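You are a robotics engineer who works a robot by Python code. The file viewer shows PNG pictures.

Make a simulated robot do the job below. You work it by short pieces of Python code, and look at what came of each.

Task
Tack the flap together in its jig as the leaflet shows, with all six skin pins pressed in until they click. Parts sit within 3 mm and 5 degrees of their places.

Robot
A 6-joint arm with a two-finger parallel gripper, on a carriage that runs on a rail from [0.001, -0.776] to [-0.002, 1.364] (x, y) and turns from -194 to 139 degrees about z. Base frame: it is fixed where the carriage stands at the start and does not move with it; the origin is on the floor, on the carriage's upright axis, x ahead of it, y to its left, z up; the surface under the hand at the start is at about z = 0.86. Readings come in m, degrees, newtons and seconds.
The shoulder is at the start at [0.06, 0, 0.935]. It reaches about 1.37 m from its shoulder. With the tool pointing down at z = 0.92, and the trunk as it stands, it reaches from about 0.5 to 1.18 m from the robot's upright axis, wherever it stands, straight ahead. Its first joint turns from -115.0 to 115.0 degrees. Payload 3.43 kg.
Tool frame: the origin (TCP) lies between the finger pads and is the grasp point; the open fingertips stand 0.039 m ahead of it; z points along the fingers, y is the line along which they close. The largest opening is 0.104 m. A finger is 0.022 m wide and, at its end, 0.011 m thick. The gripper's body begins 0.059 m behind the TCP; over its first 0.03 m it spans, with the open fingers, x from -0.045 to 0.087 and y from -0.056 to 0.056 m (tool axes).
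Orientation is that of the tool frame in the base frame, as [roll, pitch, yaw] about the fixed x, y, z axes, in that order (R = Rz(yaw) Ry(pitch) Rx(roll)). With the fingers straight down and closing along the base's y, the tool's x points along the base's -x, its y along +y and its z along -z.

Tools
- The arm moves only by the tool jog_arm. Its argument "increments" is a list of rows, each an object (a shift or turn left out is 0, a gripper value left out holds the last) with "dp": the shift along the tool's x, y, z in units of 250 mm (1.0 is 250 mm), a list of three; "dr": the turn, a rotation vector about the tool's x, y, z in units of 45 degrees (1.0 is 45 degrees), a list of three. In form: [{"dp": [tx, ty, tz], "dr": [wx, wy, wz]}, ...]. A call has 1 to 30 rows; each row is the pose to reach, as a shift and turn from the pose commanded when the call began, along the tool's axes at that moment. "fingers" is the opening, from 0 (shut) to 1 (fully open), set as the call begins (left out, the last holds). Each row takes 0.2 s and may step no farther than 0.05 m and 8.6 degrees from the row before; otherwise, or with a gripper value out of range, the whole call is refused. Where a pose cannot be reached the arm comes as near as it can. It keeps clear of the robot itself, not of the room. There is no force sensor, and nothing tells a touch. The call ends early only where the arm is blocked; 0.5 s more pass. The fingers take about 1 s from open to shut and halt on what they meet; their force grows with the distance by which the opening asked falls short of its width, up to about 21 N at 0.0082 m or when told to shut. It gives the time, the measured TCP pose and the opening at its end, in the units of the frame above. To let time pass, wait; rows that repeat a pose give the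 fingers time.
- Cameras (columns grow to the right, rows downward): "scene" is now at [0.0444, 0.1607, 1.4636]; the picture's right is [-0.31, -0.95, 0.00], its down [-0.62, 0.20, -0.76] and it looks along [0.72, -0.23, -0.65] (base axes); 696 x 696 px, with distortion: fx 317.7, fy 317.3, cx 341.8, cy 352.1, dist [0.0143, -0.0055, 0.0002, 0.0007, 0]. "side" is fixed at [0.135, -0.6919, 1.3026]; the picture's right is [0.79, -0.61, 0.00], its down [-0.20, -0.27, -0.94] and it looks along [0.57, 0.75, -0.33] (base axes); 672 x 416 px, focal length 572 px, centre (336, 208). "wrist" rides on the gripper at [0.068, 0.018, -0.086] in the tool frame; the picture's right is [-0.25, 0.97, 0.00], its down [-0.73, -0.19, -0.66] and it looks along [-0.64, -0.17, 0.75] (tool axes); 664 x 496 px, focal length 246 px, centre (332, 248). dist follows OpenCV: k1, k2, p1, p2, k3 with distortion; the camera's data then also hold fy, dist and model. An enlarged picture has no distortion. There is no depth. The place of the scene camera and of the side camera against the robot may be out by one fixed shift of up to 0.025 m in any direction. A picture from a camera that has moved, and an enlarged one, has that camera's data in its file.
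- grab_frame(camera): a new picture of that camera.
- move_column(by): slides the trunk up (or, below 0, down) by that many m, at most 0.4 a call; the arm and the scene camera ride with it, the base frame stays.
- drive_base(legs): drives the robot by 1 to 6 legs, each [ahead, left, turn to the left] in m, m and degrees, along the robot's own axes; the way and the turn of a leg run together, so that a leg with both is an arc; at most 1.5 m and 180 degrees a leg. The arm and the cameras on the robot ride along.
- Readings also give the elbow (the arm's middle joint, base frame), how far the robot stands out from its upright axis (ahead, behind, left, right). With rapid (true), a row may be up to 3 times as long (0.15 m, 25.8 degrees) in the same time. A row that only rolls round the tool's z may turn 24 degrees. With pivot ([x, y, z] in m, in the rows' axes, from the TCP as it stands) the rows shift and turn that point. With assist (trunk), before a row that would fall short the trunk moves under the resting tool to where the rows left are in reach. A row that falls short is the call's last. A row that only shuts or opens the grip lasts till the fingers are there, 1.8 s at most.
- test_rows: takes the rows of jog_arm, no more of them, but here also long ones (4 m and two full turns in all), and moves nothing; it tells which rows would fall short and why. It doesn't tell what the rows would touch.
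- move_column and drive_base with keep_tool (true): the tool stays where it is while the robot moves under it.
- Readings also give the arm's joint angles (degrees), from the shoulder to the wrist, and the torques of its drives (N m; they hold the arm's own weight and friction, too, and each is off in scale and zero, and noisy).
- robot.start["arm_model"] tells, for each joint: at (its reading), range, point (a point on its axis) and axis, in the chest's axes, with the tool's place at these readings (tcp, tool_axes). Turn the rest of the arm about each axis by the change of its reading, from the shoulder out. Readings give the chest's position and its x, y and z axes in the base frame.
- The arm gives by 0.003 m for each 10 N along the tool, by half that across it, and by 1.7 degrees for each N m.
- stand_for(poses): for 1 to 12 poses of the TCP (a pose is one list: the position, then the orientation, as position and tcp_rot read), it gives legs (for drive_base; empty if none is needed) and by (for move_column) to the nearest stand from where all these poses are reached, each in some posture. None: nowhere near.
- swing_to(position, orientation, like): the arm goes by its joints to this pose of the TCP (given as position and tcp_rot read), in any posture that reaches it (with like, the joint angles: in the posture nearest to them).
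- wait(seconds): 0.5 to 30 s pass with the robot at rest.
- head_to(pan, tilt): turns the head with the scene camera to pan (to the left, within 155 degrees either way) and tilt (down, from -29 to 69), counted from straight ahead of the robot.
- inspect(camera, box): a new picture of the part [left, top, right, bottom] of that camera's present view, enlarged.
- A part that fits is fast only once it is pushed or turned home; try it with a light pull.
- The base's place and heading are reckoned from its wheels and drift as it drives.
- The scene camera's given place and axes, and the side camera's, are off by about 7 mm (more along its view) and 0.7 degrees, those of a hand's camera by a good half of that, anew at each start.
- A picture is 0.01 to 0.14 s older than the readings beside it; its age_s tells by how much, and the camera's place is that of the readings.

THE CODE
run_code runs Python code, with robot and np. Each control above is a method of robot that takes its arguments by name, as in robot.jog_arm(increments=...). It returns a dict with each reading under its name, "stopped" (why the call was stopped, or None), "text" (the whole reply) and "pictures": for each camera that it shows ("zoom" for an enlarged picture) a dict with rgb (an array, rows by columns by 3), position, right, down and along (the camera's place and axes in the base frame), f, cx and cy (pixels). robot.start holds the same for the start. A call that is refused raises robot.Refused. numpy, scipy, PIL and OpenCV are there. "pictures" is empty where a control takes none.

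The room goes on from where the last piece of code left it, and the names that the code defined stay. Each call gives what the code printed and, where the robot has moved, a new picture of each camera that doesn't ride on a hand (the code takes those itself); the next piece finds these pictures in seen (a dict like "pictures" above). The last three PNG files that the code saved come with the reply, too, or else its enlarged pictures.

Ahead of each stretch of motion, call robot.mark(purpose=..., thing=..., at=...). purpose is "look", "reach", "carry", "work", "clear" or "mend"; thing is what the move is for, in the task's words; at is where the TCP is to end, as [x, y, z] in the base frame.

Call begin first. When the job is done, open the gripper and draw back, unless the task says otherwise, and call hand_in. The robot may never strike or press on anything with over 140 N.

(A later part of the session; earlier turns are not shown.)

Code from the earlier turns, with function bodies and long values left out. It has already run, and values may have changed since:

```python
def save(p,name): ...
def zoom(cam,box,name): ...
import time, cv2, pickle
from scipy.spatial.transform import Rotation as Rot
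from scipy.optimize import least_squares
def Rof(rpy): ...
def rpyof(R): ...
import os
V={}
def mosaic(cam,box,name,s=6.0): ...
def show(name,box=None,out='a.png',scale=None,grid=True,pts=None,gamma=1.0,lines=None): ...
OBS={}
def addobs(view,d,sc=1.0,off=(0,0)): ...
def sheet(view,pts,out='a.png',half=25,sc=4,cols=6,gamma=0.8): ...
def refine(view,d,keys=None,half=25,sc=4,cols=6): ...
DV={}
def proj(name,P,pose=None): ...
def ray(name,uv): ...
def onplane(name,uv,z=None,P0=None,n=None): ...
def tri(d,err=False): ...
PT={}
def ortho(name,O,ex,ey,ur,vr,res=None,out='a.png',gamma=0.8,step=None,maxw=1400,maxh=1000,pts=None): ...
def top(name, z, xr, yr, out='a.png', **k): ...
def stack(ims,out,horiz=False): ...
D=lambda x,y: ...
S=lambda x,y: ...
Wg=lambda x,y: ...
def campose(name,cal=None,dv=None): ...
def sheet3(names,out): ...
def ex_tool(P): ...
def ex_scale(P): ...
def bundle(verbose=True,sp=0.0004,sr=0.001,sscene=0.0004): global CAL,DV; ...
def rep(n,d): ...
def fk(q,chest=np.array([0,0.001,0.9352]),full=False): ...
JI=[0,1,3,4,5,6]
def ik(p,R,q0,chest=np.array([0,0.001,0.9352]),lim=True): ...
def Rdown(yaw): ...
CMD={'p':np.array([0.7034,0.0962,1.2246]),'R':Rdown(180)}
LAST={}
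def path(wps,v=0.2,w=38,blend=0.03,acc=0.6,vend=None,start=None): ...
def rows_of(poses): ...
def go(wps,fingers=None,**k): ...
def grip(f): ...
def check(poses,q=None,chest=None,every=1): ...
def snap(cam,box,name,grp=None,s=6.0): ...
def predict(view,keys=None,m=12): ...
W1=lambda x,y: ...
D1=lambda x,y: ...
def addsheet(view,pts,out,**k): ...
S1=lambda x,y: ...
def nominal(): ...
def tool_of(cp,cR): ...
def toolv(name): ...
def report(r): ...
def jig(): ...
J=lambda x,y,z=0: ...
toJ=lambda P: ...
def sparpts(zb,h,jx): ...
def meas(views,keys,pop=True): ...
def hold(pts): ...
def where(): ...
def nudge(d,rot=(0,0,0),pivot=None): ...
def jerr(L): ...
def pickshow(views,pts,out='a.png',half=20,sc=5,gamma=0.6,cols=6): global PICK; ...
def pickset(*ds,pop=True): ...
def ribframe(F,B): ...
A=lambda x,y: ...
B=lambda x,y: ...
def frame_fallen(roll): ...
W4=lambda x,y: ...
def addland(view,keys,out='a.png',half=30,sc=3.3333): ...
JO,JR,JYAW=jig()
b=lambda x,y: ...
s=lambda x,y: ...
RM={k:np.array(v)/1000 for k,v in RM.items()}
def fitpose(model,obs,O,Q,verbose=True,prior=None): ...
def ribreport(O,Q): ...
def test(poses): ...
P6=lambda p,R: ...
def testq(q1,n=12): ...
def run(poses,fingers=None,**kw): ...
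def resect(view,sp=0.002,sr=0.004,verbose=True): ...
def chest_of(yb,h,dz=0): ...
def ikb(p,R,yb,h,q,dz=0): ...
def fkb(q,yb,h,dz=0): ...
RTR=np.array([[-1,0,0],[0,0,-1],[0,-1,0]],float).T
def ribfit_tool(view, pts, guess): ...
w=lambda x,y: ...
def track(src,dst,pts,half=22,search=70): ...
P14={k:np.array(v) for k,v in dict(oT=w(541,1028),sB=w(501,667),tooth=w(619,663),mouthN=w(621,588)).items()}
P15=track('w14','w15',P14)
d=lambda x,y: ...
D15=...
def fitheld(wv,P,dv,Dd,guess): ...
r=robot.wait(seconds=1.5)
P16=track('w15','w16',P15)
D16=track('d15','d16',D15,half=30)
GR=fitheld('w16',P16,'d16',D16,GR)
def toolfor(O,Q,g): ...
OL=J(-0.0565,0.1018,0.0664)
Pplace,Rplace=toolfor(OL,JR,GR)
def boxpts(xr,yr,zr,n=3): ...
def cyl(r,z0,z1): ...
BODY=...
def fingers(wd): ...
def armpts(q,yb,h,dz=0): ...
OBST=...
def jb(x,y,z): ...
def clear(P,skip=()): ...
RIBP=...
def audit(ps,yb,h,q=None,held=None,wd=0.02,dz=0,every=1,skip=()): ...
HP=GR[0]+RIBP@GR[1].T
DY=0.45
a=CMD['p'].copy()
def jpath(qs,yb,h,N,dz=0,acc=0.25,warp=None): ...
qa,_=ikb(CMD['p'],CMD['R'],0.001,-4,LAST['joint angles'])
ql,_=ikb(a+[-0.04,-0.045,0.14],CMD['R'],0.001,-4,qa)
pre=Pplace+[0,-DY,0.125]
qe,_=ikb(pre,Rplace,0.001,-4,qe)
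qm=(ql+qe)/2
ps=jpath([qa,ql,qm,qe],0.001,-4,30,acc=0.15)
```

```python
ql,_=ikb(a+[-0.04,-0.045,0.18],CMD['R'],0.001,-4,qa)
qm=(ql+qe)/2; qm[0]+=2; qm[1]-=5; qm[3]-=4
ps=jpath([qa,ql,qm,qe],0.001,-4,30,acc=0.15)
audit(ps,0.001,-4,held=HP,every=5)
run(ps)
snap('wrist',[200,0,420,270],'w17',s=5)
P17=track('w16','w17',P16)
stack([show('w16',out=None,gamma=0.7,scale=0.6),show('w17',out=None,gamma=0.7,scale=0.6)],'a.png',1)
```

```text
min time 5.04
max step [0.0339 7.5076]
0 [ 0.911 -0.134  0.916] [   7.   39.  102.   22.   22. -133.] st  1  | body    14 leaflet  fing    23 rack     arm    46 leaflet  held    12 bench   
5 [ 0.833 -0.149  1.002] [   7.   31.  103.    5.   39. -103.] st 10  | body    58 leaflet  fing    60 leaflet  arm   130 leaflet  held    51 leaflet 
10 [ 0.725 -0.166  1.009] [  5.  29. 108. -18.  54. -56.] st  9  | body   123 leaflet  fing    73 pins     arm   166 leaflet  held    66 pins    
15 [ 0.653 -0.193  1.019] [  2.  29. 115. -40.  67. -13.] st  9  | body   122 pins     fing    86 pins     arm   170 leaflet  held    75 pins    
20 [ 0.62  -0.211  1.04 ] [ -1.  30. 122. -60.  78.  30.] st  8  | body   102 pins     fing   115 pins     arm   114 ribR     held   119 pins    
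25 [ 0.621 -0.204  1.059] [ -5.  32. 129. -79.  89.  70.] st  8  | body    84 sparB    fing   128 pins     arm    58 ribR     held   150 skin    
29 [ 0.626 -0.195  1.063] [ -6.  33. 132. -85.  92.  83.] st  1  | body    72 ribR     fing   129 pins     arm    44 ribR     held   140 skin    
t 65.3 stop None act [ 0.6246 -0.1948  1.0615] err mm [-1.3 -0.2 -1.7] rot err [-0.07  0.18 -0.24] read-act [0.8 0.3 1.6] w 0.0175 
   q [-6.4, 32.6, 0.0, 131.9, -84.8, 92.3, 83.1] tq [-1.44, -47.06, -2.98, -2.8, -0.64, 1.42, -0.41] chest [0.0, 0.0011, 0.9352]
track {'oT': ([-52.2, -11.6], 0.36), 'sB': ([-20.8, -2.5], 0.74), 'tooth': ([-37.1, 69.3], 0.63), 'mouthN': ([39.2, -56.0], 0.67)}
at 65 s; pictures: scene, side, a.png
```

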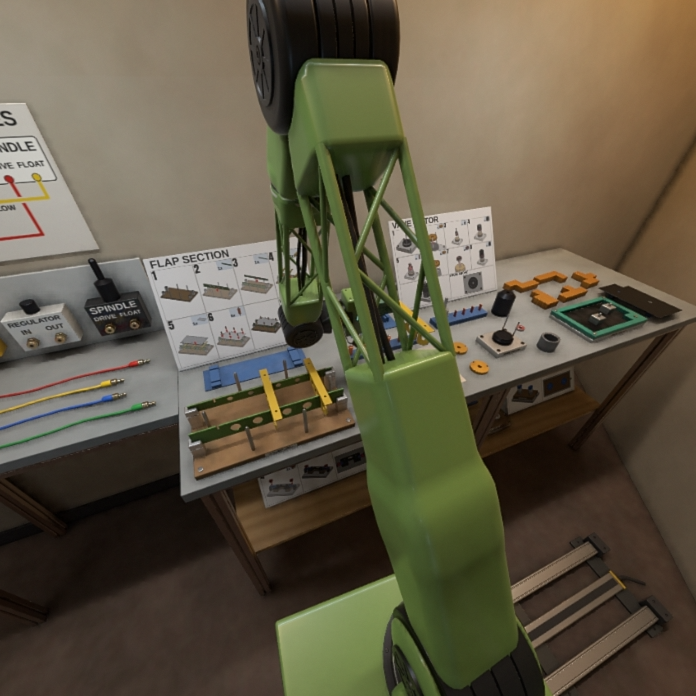

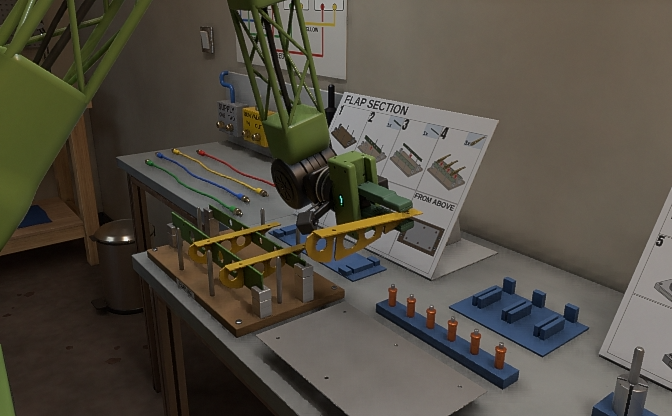

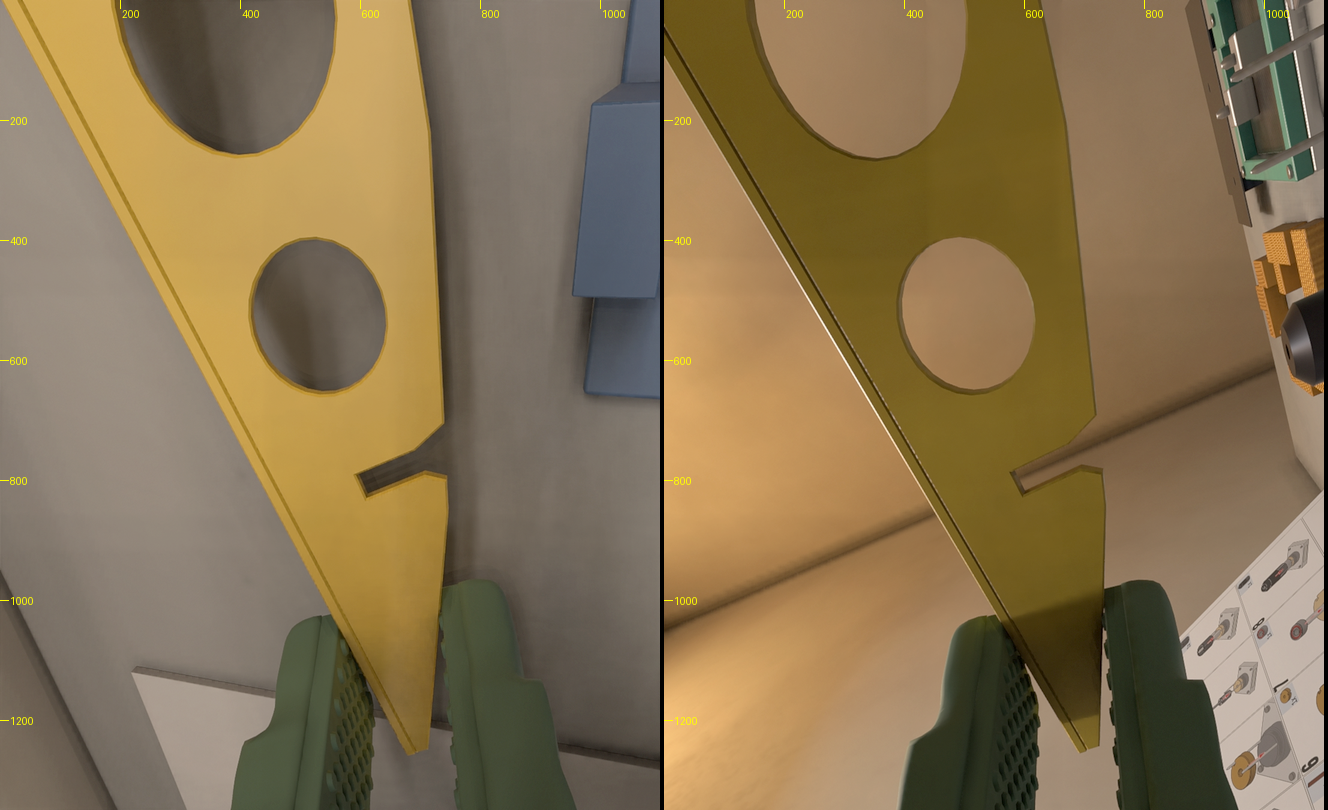

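```python
BASE={'y':0.001,'h':-4.0,'dz':0}
def drive(dy,dh=0,keep=False):
    h=np.radians(BASE['h']); c0,R0_=np.array(LAST['chest position']),np.array(LAST['chest axes']).T
    if abs(dh)>0.01 and abs(dy)>0.001: print('arc leg')
    r=robot.drive_base(legs=[[float(dy*np.sin(h)),float(dy*np.cos(h)),float(dh)]],**({'keep_tool':True} if keep else {})); print(r['text'])
    c1,R1=np.array(r['chest position']),np.array(r['chest axes']).T
    dR=Rof([0,0,rpyof(R1)[2]-rpyof(R0_)[2]])
    if not keep: CMD['p']=c1+dR@(CMD['p']-c0); CMD['R']=dR@CMD['R']
    BASE.update(y=c1[1],h=rpyof(R1)[2]); report(r); print(BASE)
print(LAST['chest axes'])
drive(DY)
```

```text
[[0.9975, -0.0702, -0.0001], [0.0702, 0.9975, 0.0], [0.0001, 0.0, 1.0]]
clock: 68.2
position: [0.6251, 0.2527, 1.0633]
tcp_rot: [-89.1, 8.5, 176.9]
gripper_width: 0.0175
joint angles: [-6.4, 32.6, 0.0, 131.9, -84.8, 92.2, 83.1]
joint torques: [-2.74, -46.57, -3.85, -2.65, -0.55, 1.24, -0.34]
elbow: [0.47, 0.4582, 1.4899]
trunk travel left (down, up): [-0.55, 0.44]
robot x, y, heading: [-0.0012, 0.448, -4.3]
stands out: [0.69, 0.256, 1.152, 1.461]
chest position: [-0.001, 0.4482, 0.9351]
chest axes: [[0.9974, -0.0716, 0.0], [0.0716, 0.9974, 0.0], [0.0, 0.0, 1.0]]
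head pan, tilt: [-18.0, 40.6]
t 68.2 stop None act [0.6242 0.2535 1.0641] err mm [-0.4  1.9  0.9] rot err [-0.1   0.27 -0.24] read-act [ 0.9 -0.8 -0.8] w 0.0175 
   q [-6.4, 32.6, 0.0, 131.9, -84.8, 92.2, 83.1] tq [-2.74, -46.57, -3.85, -2.65, -0.55, 1.24, -0.34] chest [-0.001, 0.4482, 0.9351]
{'y': np.float64(0.4482), 'h': np.float64(-4.106028237271261), 'dz': 0}
at 68 s; pictures: scene, side
```

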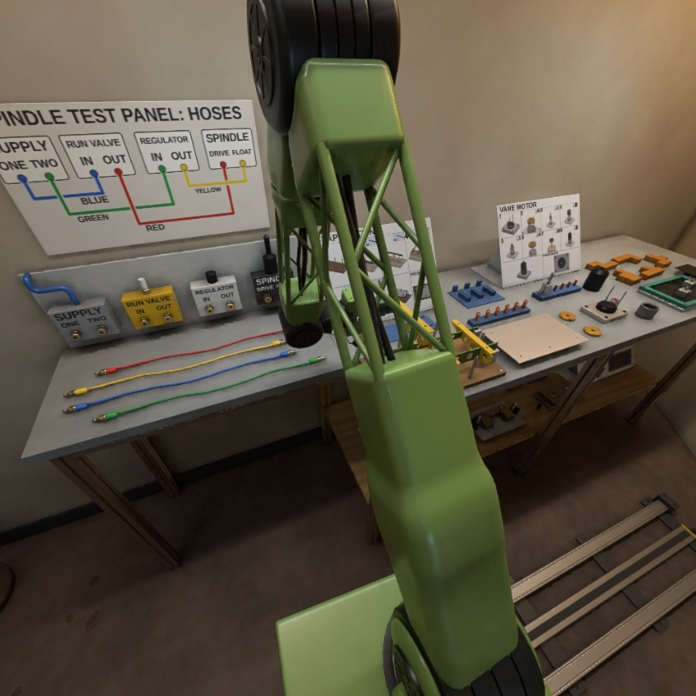

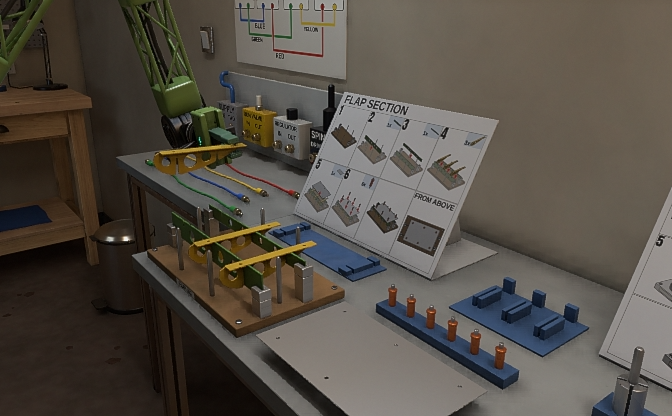

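```python
snap('wrist',[200,0,664,400],'w18',s=4); show('w18',out='a.png',gamma=0.7)
snap('side',[140,110,260,200],'d18'); show('d18',out='b.png',gamma=0.7)
snap('scene',[440,270,600,400],'s18',s=4)
addland('s18',['scrFR','pFR','pR','pin1','pin2','pin3','pin4','pin5','pin6','hBL','hBM','hBR','hFL','rackFL','cFL','cBR'],'c.png')
```

```text
at 68 s; pictures: a.png, b.png, c.png
```

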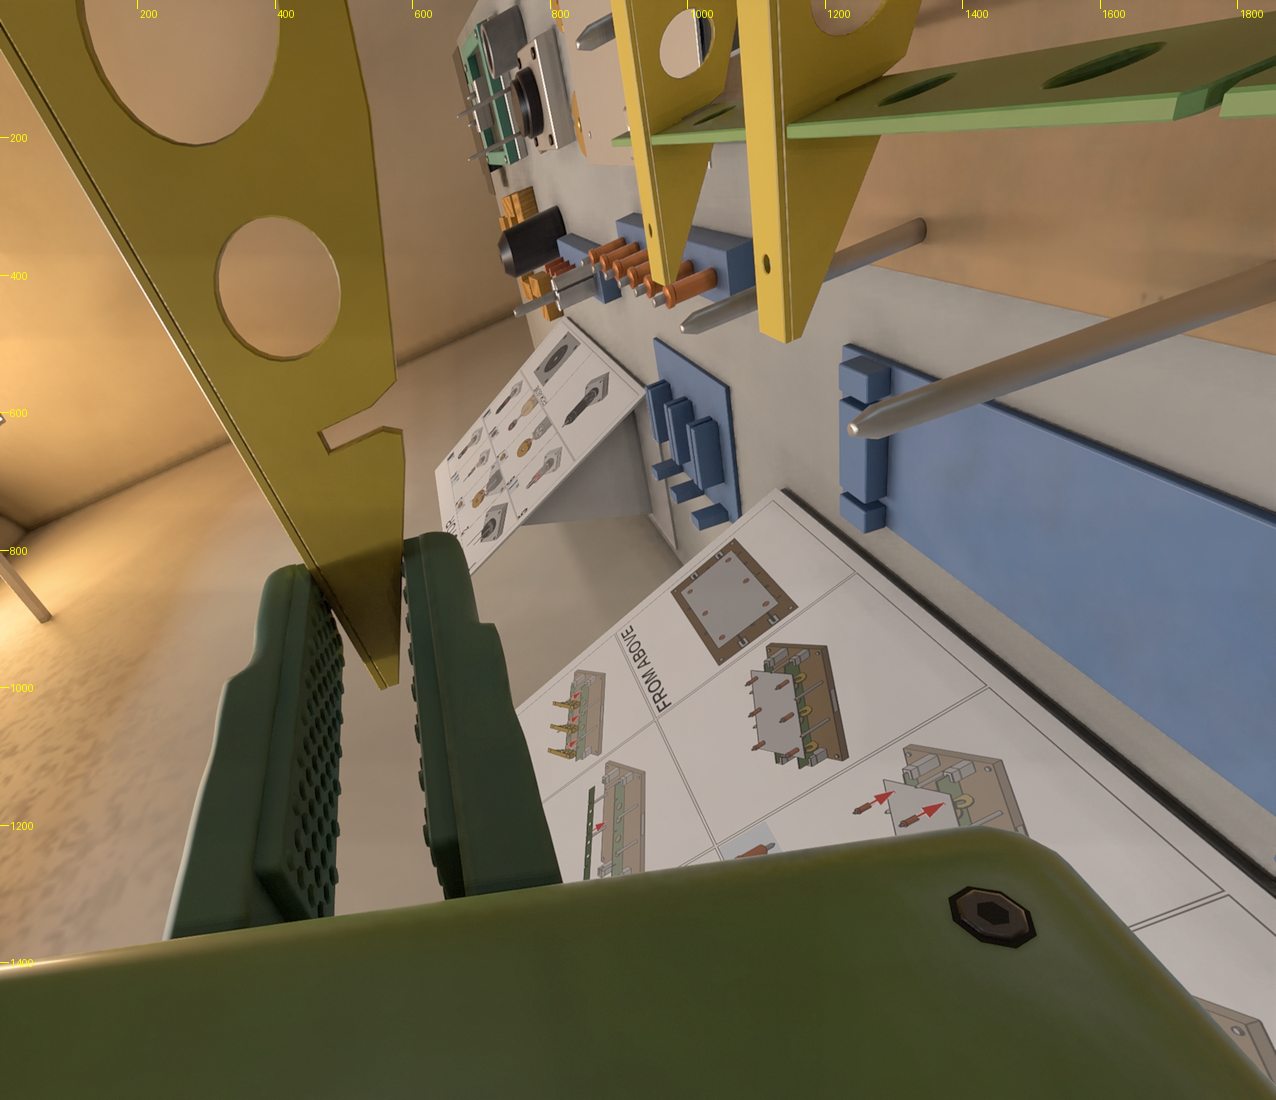

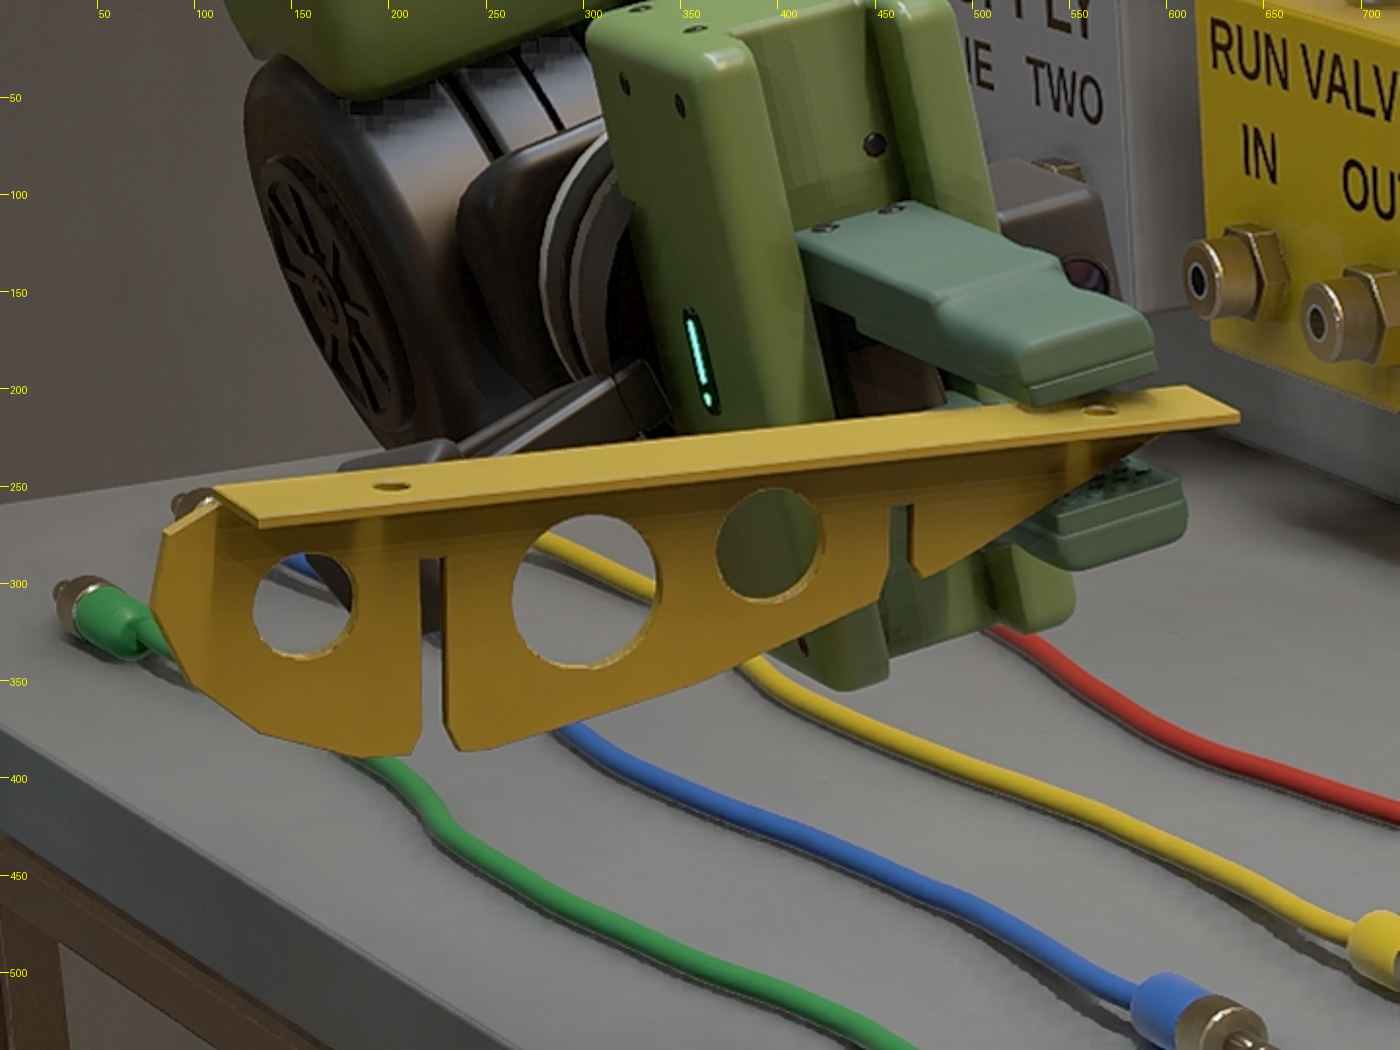

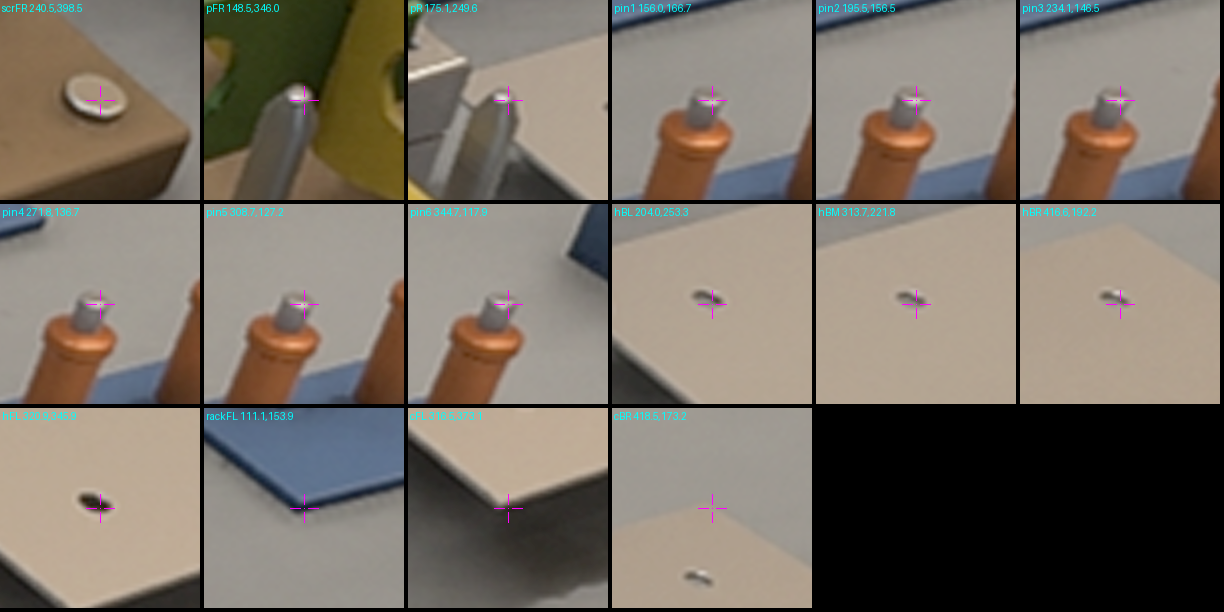

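```python
OBS.pop('s18')
PT['midB']=J(0.0594,-0.0085,0.0664); PT['rightB']=J(0.0593,-0.1183,0.0664)
addland('w18',['pBL','pBR','pR','pin1','pin2','pin3','hBL','hBM','midB','rightB','rackFL','rackBL'],'a.png')
w=lambda x,y:(x/0.6875,y/0.6875); d=lambda x,y:(x/1.9444,y/1.9444)
P18={k:np.array(v) for k,v in dict(oT=w(381,690),sB=w(323,443),tooth=w(402,430),mouthN=w(396,379),h3=w(278,287)).items()}
sheet('w18',P18,'b.png',half=20,sc=5)
D18={k:np.array(v) for k,v in dict(F=d(391,486),B=d(1100,410),cNf=d(261,520),cNw=d(214,488),cTf=d(1240,414),cTw=d(1187,385)).items()}
sheet('d18',D18,'c.png',half=20,sc=5)
```

```text
at 68 s; pictures: a.png, b.png, c.png
```

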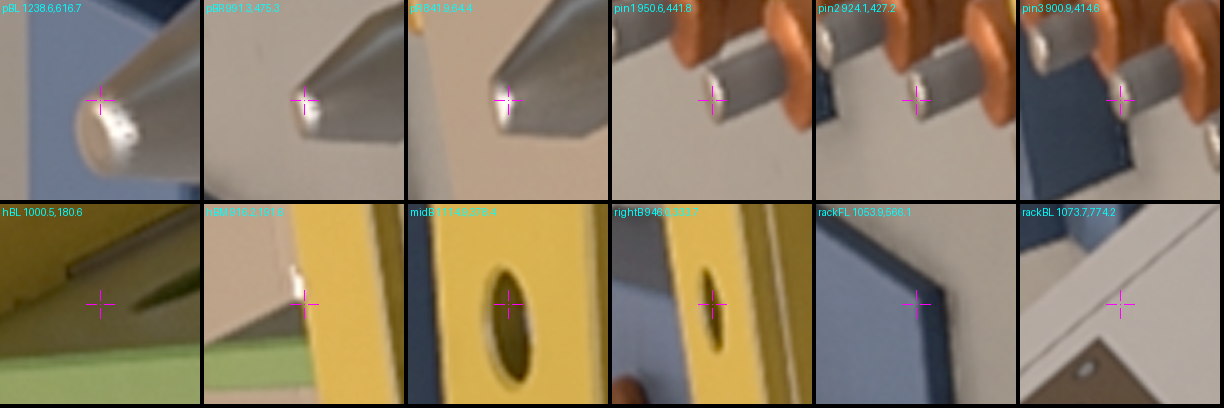

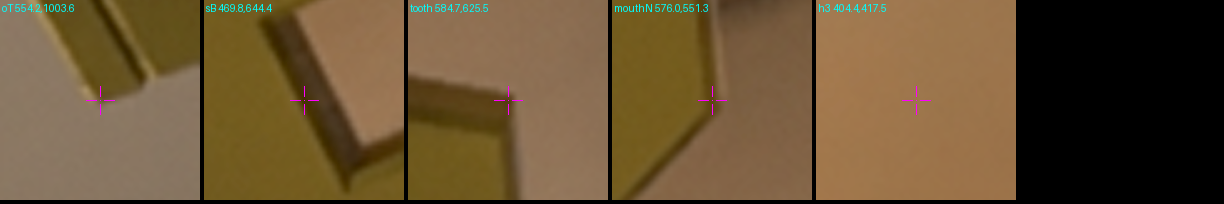

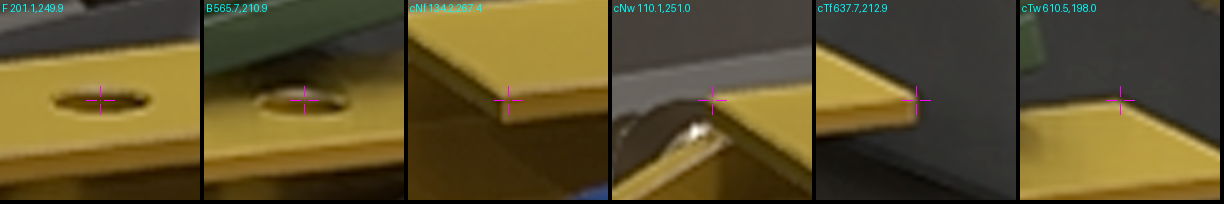

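```python
refine('w18',dict(pBL=(98,135),pBR=(305,113),pR=(501,104),pin1=(711,100),pin2=(915,98),pin3=(1119,98),hBL=None,hBM=None,midB=(509,326),rightB=(711,310),rackFL=None,rackBL=None))
resect('w18',sp=0.0015,sr=0.002)
snap('scene',[370,270,486,386],'s18b'); show('s18b',out='a.png',gamma=0.7)
```

```text
w18 dp [-1.36 -1.52 -0.84] dr [-0.03 -0.07  0.18] rms 0.44 max 1.0
at 68 s; pictures: a.png
```

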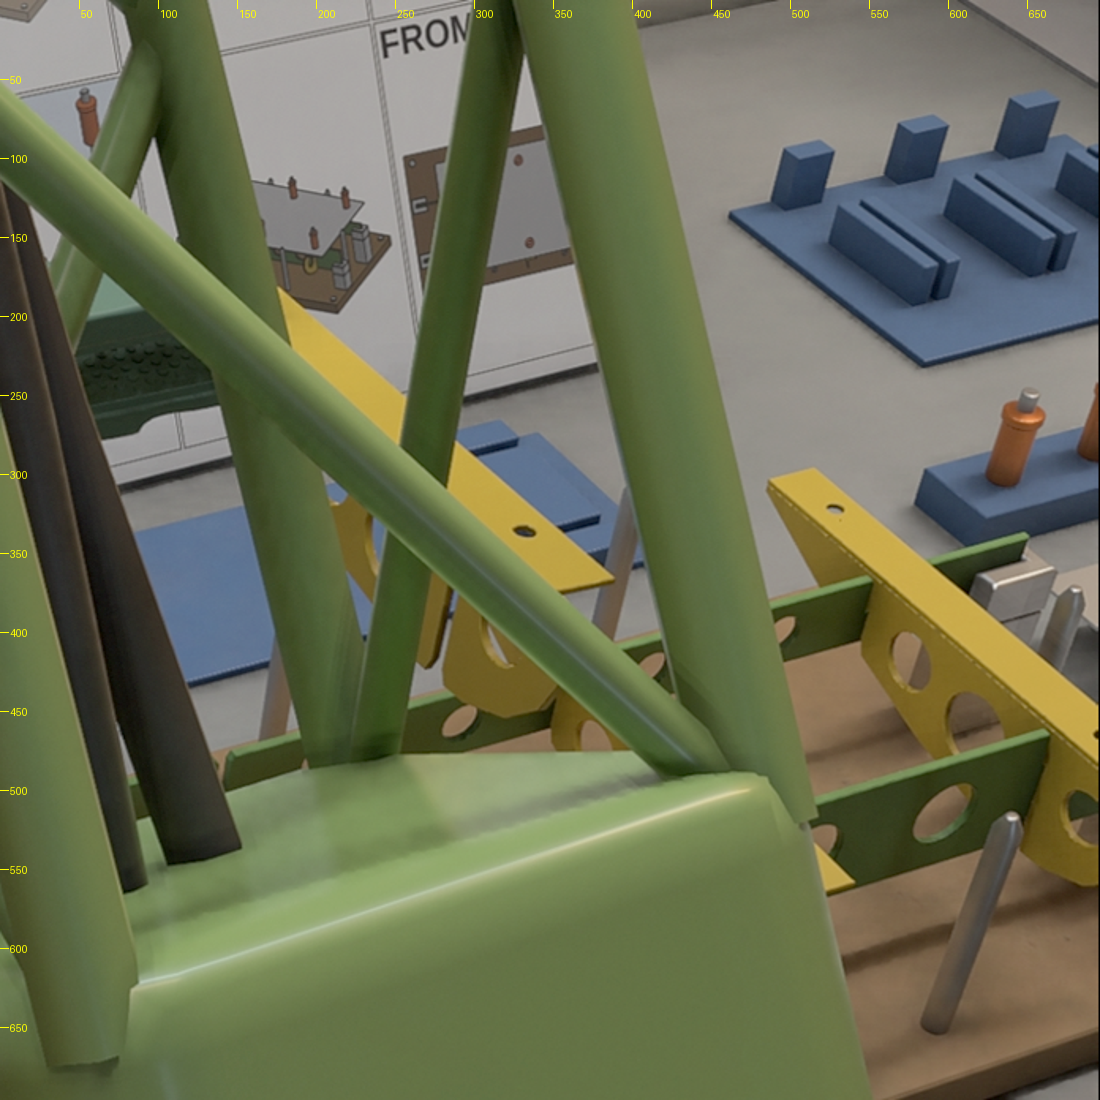

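```python
s=lambda x,y:(x/1.5805,y/1.5805)
addland('s18',['scrFR','pFR','pR','pin1','pin2','pin3','pin4','pin5','pin6','hBL','hBM','hBR','hFL','rackFL','cFL','cBR'],'t.png'); os.remove('t.png')
refine('s18',dict(scrFR=(96,96),pFR=(299,94),pR=(503,96),pin1=(708,96),pin2=(911,96),pin3=(1115,96),pin4=(95,300),pin5=(299,300),pin6=(503,300),hBL=(708,298),hBM=(911,299),hBR=(1115,299),hFL=(95,503),rackFL=None,cFL=(503,504),cBR=None))
print(V['s18']['grp'],V['s18b']['grp']); resect('s18',sp=0.0015,sr=0.0015)
P18.update(oT=P18['oT']+[0,1.2],sB=P18['sB']+[1.4,-0.5],tooth=P18['tooth']+[0.4,4.5],mouthN=P18['mouthN']+[0,1.5])
D18.update(F=D18['F']+[0.2,0.2],B=D18['B']+[-0.6,0.4],cNf=D18['cNf']+[-0.6,-0.8],cNw=D18['cNw']+[-0.6,-0.4],cTf=D18['cTf']+[-0.2,-0.4],cTw=D18['cTw']+[-0.4,0])
S18={'F':s(524,531),'cNf':s(614,578)}
def fit3(views,guessOQ):
    obs={}
    for n,P in views.items():
        for k,v in P.items(): obs.setdefault(k,{})[n]=np.array(v)
    O,Q=fitpose(RM,obs,*guessOQ)
    for k,o in obs.items():
        for n,uv in o.items():
            P=O+Q@RM[k]; e=(proj(n,P)-uv)*np.linalg.norm(P-campose(n)[0])/V[n]['f']*1000
            if np.abs(e).max()>0.35: print('  res',k,n,e.round(2))
    return O,Q
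pc,Rc=toolv('w18')
O,Q=fit3({'w18':P18,'d18':D18,'s18b':S18},(pc+Rc@GR[0],Rc@GR[1])); ribreport(O,Q)
GR=((O-pc)@Rc,Rc.T@Q); print('tcp in rib',(-GR[0]@GR[1]*1000).round(1),'rot t,s,u',np.degrees(Rot.from_matrix(RTR@GR[1]).as_rotvec()).round(2))
O2_,Q2_=fit3({'w18':P18,'d18':D18},(O,Q)); print('without head',(toJ(O2_)*1000).round(2),rpyof(JR.T@Q2_).round(2))
print('cmd-true',(CMD['p']-pc)*1000,np.degrees(Rot.from_matrix(CMD['R']@Rc.T).as_rotvec()))
```

```text
s18 s18
s18 dp [-0.41 -0.12 -0.26] dr [ 0.    0.02 -0.03] rms 0.19 max 0.6
fit rms mm 0.23 max 0.57
  res h3 w18 [-0.52  0.03]
  res cNw d18 [0.3  0.38]
  res cTw d18 [-0.03  0.57]
rib origin J [-59.36  98.32 196.14] rpy vs jig [2.13 2.69 0.36]
   fMouth [-52.1 108.1 153.1]  fEnd [-50.7 107.  182.5]  rMouth [ 25.  107.9 166.5]  rEnd [ 25.6 107.5 178.9]
tcp in rib [119.6  23.9  -7.3] rot t,s,u [ 3.18 11.3   3.57]
fit rms mm 0.23 max 0.58
  res mouthN w18 [-0.02  0.42]
  res h3 w18 [-0.44  0.12]
  res cNw d18 [0.17 0.38]
  res cTw d18 [0.03 0.58]
without head [-59.32  98.75 196.07] [1.97 2.66 0.18]
cmd-true [ 1.5502 -0.5751 -0.227 ] [ 0.1385 -0.1938  0.0596]
at 68 s; pictures: none, as the robot has not moved
```

```python
def aim(O,Q,pc,Rc,g=None):
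    """commanded pose that brings the held thing to (O,Q), given the true tool pose now"""
    p,R=toolfor(O,Q,g or GR); dR=R@Rc.T
    return CMD['p']+(p-pc),dR@CMD['R']
tp,tR=aim(OL+[0,0,0.0475],JR,pc,Rc)
ps=path([(tp+[0,0,0.03],tR,0.015),(tp,tR)],v=0.08,w=10,acc=0.5)
audit(ps,BASE['y'],BASE['h'],held=GR[0]+RIBP@GR[1].T,every=3); audit([(tp-[0,0,0.0475],tR)],BASE['y'],BASE['h'])
run(ps)
snap('wrist',[200,0,664,300],'w19',s=4); show('w19',out='a.png',gamma=0.7)
snap('side',[150,150,270,240],'d19'); show('d19',out='b.png',gamma=0.7)
snap('scene',[370,290,486,406],'s19'); show('s19',out='c.png',gamma=0.7); print(V['s19']['grp'])
```

```text
0 [0.625 0.252 1.06 ] [ -6.  33. 132. -85.  92.  84.] st  1  | body    61 sparB    fing    91 sparB    arm   130 hoses    held    80 pL      
3 [0.627 0.254 1.024] [ -6.  37. 133. -85.  93.  91.] st  2  | body    32 forkB1   fing    59 sparB    arm    89 hoses    held    43 pL      
6 [0.628 0.254 0.988] [ -6.  40. 133. -84.  93.  95.] st  1  | body    19 forkB1   fing    32 forkB1   arm    47 hoses    held    11 sparF   
7 [0.628 0.254 0.986] [ -6.  41. 133. -84.  93.  95.] st  0  | body    19 forkB1   fing    30 forkB1   arm    44 hoses    held    10 sparF   
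0 [0.628 0.254 0.938] [ -6.  45. 133. -84.  93. 100.] st 17  | body     7 jigbase  fing    17 forkB1   arm    -1 hoses   
t 70.1 stop None act [0.6272 0.2568 0.986 ] err mm [-0.9  2.6  0.4] rot err [-0.07  0.47 -0.35] read-act [ 0.4  0.6 -0.8] w 0.0175 
   q [-6.6, 40.8, 0.0, 132.8, -84.0, 93.4, 94.8] tq [-2.34, -52.14, -2.63, -1.55, -0.48, 1.39, -0.34] chest [-0.0009, 0.4487, 0.9351]
s19
at 70 s; pictures: scene, side, a.png, b.png, c.png
```

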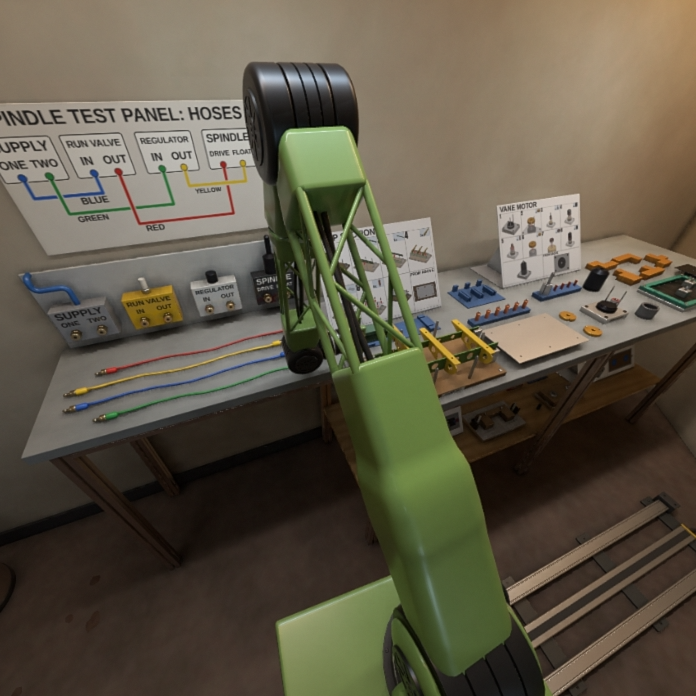

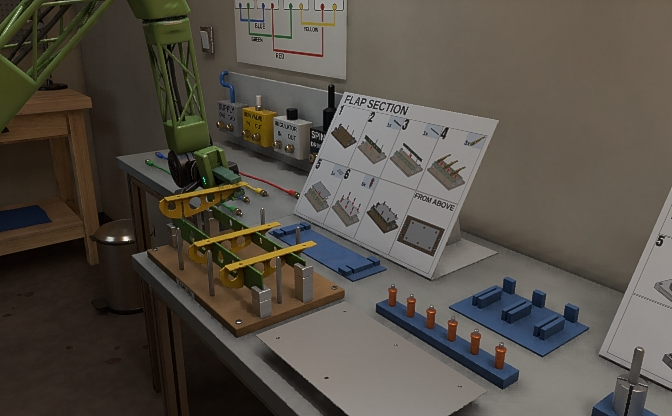

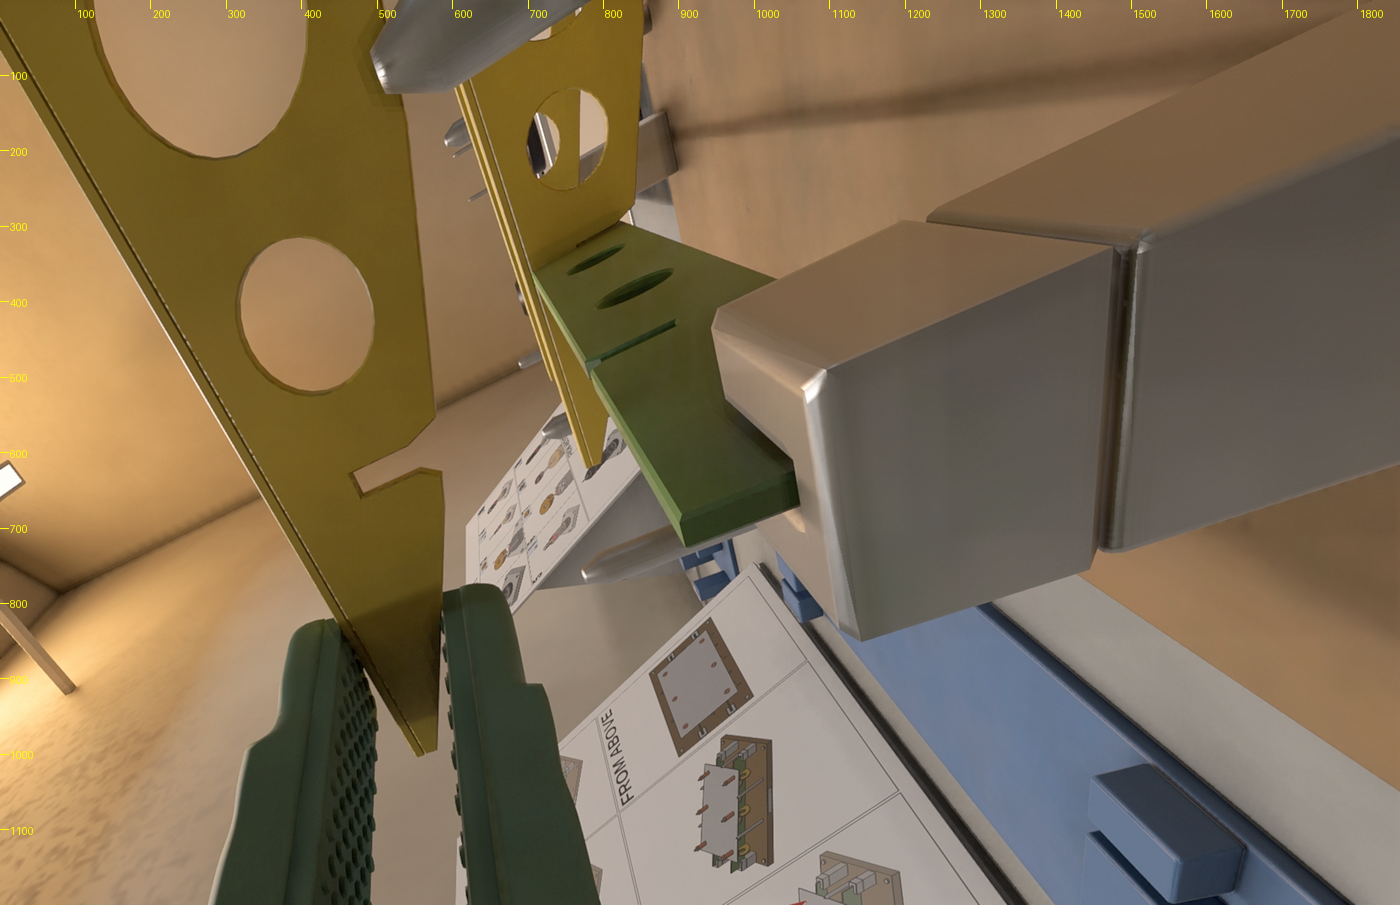

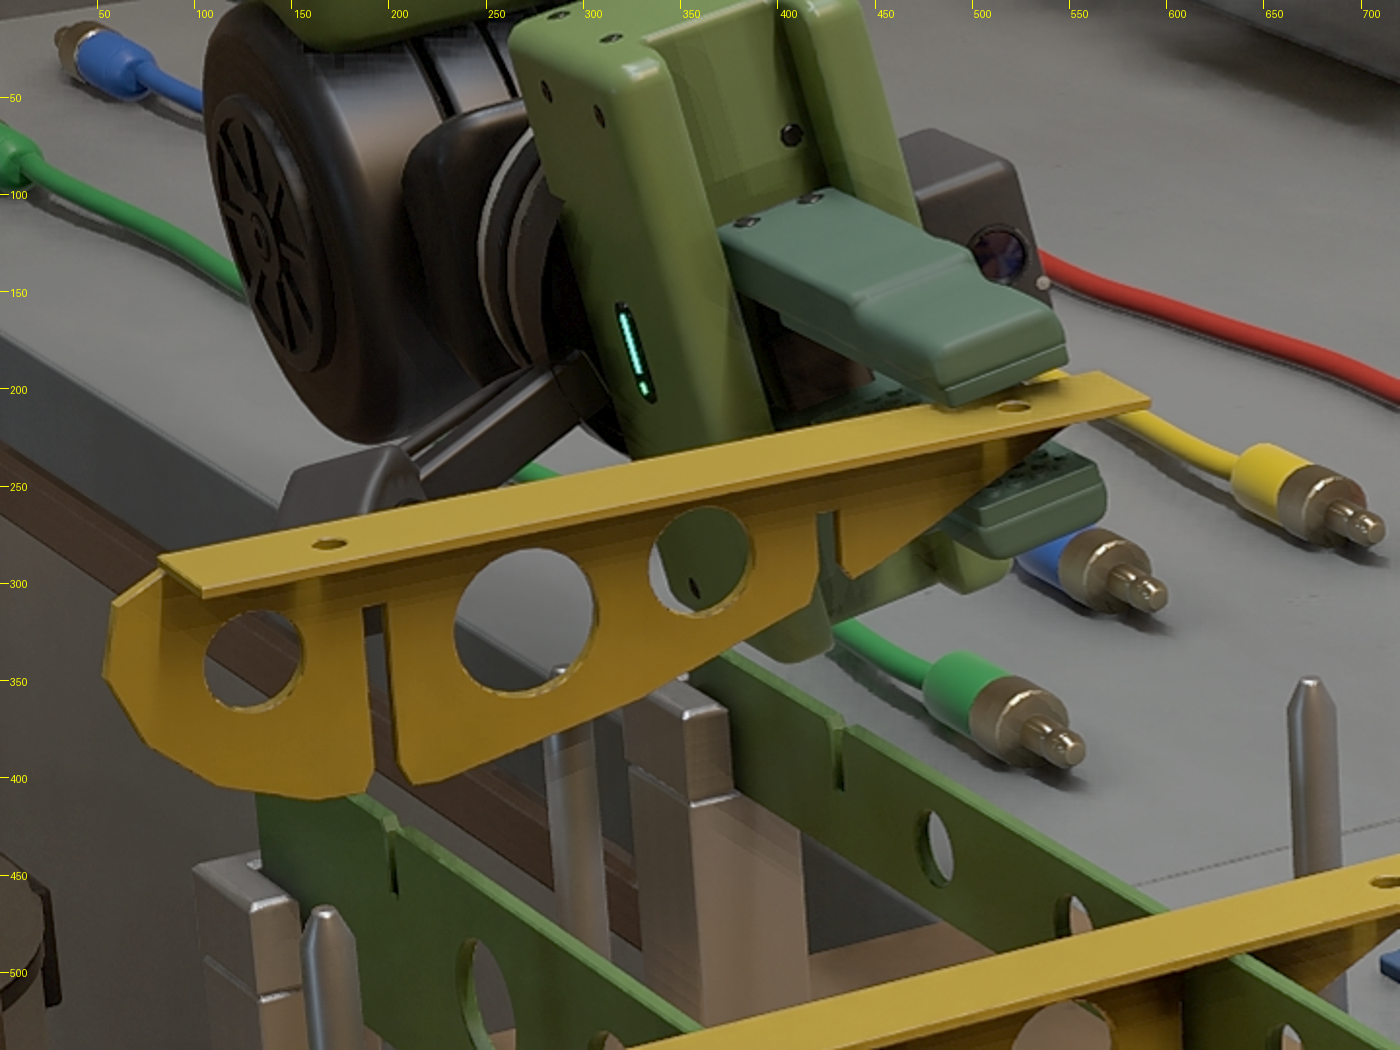

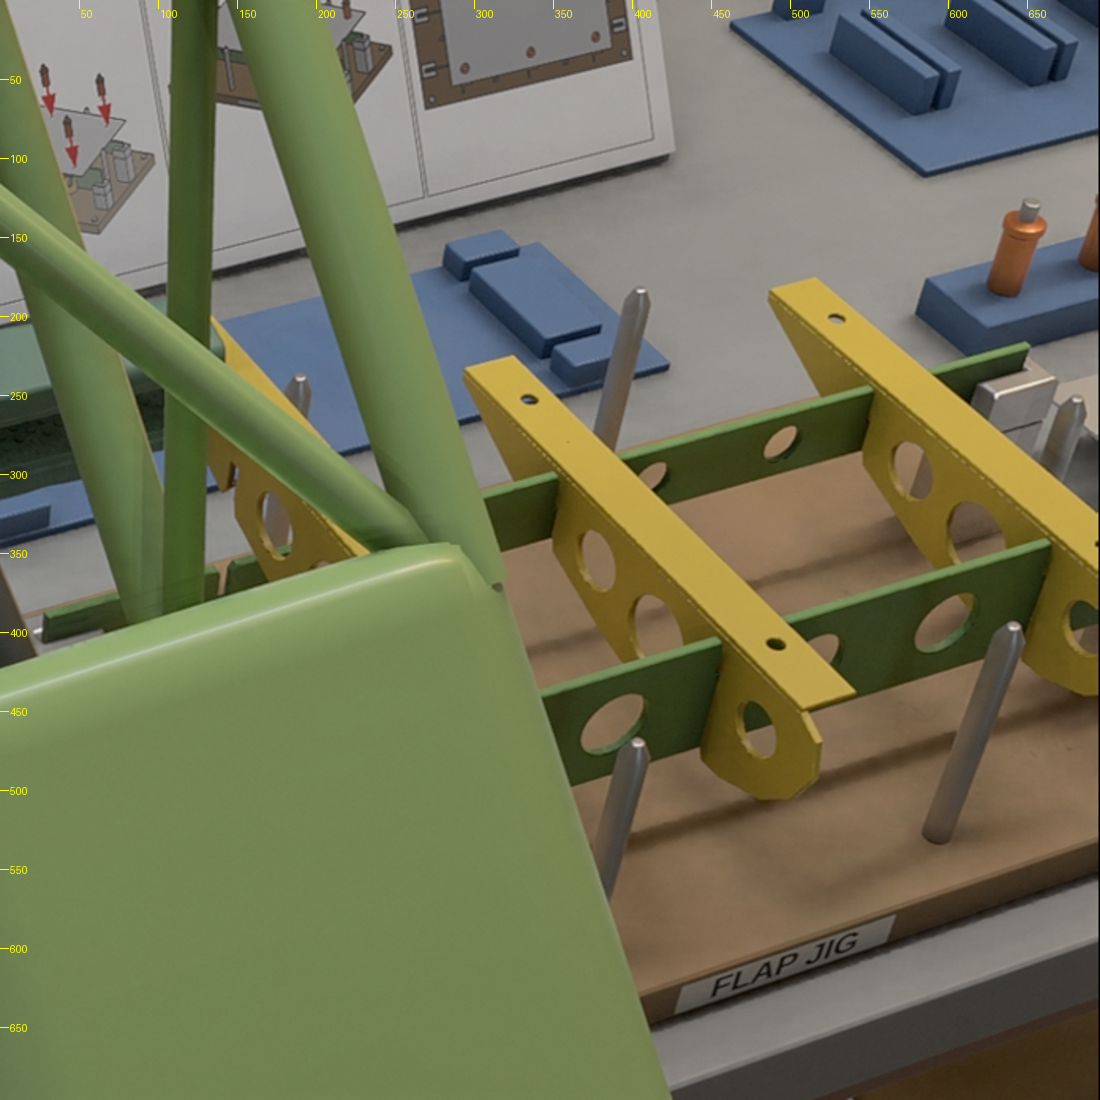

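```python
track('w18','w19',{k:P18[k] for k in ('sB','tooth','oT')},half=15,search=12)
PT['s2Ltop']=J(0.0291,0.165,0.0643); PT['fkFo']=J(0.0291-0.0089,0.1708,0.0563)
addland('w19',['pL','pBL','pR','pBR','s2Ltop'],'a.png')
d=lambda x,y:(x/1.9444,y/1.9444)
D19={k:np.array(v) for k,v in dict(F=d(329,544),B=d(1013,407),cNf=d(203,590),cNw=d(158,557),cTf=d(1151,399),cTw=d(1101,372)).items()}
sheet('d19',D19,'b.png',half=20,sc=5)
```

```text
track {'sB': ([0.4, -0.4], 0.94), 'tooth': ([0.2, 0.2], 0.96), 'oT': ([-0.5, -0.5], 0.97)}
at 70 s; pictures: a.png, b.png
```

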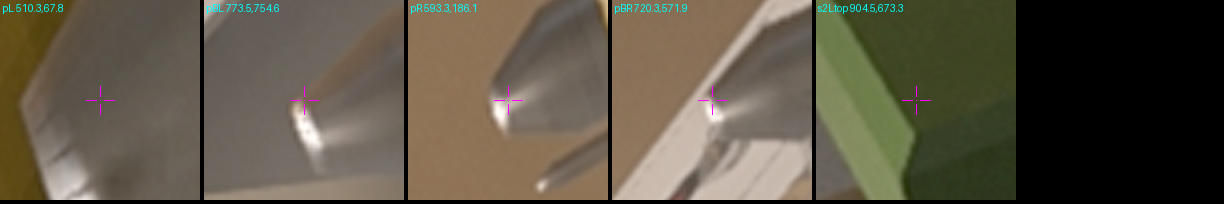

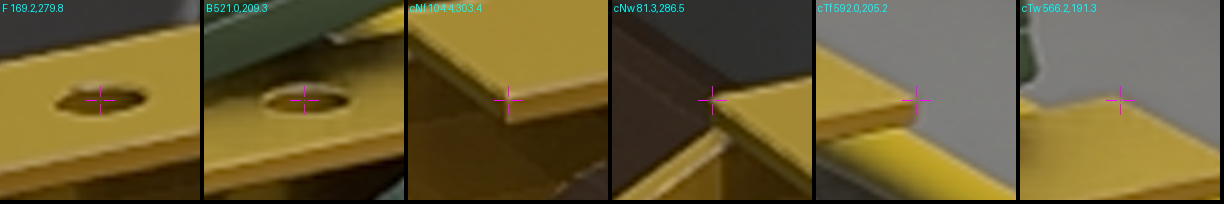

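```python
refine('w19',dict(pL=None,pBL=(306,135),pR=(497,113),pBR=(712,109),s2Ltop=None))
OBS['w19']['pL']=np.array([377,72])/0.7543; OBS['w19']['s2Ltop']=np.array([683.5,531])/0.7543
D19.update(cNf=D19['cNf']+[0,-0.6],cNw=D19['cNw']+[0,-0.4],cTf=D19['cTf']+[0.2,0],cTw=D19['cTw']+[-0.2,-1.0])
def joint_fit(wv,dv,Dd,g,bias=None,sp=0.002,sr=0.003):
    grp=V[wv]['grp']
    def f(x):
        DV[grp]=x; pc,Rc=toolv(wv); O,Q=pc+Rc@g[0],Rc@g[1]; r=[]
        for k,uv in OBS[wv].items():
            dist=np.linalg.norm(PT[k]-campose(wv)[0]); r+=list((proj(wv,PT[k])-uv)/np.hypot(0.8,0.0002*V[wv]['f']/dist))
        for k,uv in Dd.items(): r+=list((proj(dv,O+Q@RM[k])-uv-(bias[k] if bias else 0))/0.6)
        return np.r_[r,x[:3]/sp,x[3:]/sr]
    s_=least_squares(f,np.zeros(6),x_scale=0.001); f(s_.x); print('dp',(s_.x[:3]*1000).round(2),'dr',np.degrees(s_.x[3:]).round(2),'res',s_.fun[:-6].round(1))
    pc,Rc=toolv(wv); return pc+Rc@g[0],Rc@g[1],pc,Rc
BIAS={k:proj('d18',O+Q@RM[k])-D18[k] for k in D18}
O9,Q9,pc,Rc=joint_fit('w19','d19',D19,GR,BIAS); ribreport(O9,Q9)
resect('w19',sp=0.002,sr=0.003); pc2,Rc2=toolv('w19'); print('wrist only',(toJ(pc2+Rc2@GR[0])*1000).round(2),rpyof(JR.T@Rc2@GR[1]).round(2))
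# the notches, seen from the side
for n,uv,jx in (('front',d(397,896),-0.0489),('rear',d(841,792),0.0276)): print(n,toJ(onplane('d19',uv,P0=J(jx,0),n=JR[:,0]))*1000)
show('d19',[140,370,260,480],'a.png',gamma=0.6,scale=6,pts=[proj('d19',O9+Q9@[0.0093,0.0068,-0.0135]-[0,0,z]) for z in (0,0.03,0.036,0.0475)]+[proj('d19',J(-0.0474,0.1087,0.0529))])
```

```text
dp [-1.15 -1.97 -0.74] dr [-0.   -0.17  0.15] res [-0.5 -0.   0.6 -1.1 -0.6  1.8  1.7 -3.3 -0.6  0.3 -0.1  0.   0.6  0.3 -0.7  0.9 -0.8  0.4 -0.7  0.9 -1.4  0.7]
rib origin J [-56.89 102.31 113.66] rpy vs jig [ 0.06  0.1  -0.13]
   fMouth [-47.6 110.4  70.6]  fEnd [-47.6 110.4 100.1]  rMouth [ 28.8 110.2  87.5]  rEnd [ 28.8 110.2 100. ]
w19 dp [-1.36 -1.62 -0.95] dr [ 0.01 -0.46  0.17] rms 1.09 max 2.0
wrist only [-57.26 102.64 113.12] [ 0.07 -0.18 -0.11]
front [-48.9    108.1078  52.8203]
rear [ 27.6    108.6577  52.5772]
at 70 s; pictures: a.png
```

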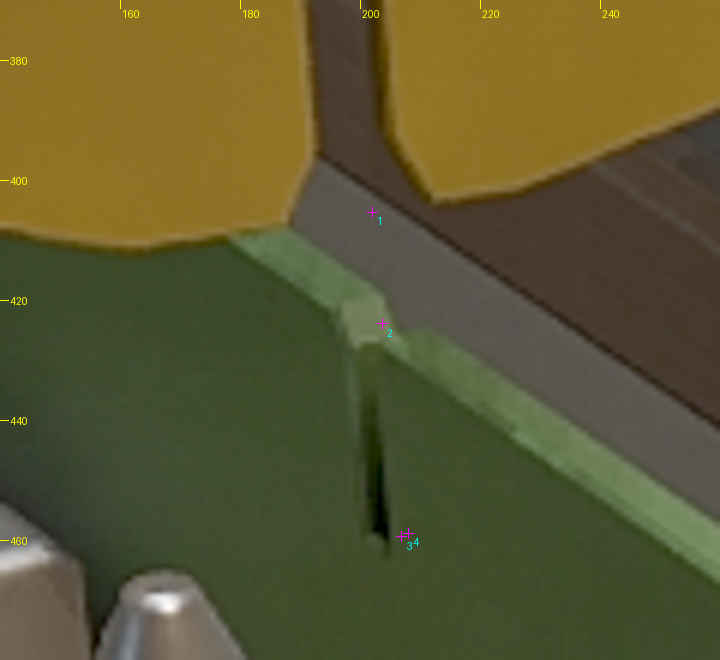

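```python
q=np.array(LAST['joint angles']); qq,_=ikb(pc,Rc,BASE['y'],BASE['h'],q); p,R,pts,axs=fkb(qq,BASE['y'],BASE['h'])
wc=pts[5]; a6=axs[5]; print('wrist centre',wc,'axis',a6,'tool z',R[:,2])
e1=np.cross(a6,[0,0,1]); e1/=np.linalg.norm(e1); e2=np.cross(a6,e1)
L=[[proj('d19',wc+a6*l+r*(e1*np.cos(t)+e2*np.sin(t))) for t in np.linspace(0,6.283,40)] for l,r in ((-.05,.05),(.05,.05),(-.05,.06),(.05,.06))]
show('d19',[60,0,460,300],'a.png',gamma=0.55,lines=L)
```

```text
wrist centre [0.6399 0.4686 0.9751] axis [-0.9927  0.0586 -0.1056] tool z [-0.064  -0.9968  0.0481]
at 70 s; pictures: a.png
```

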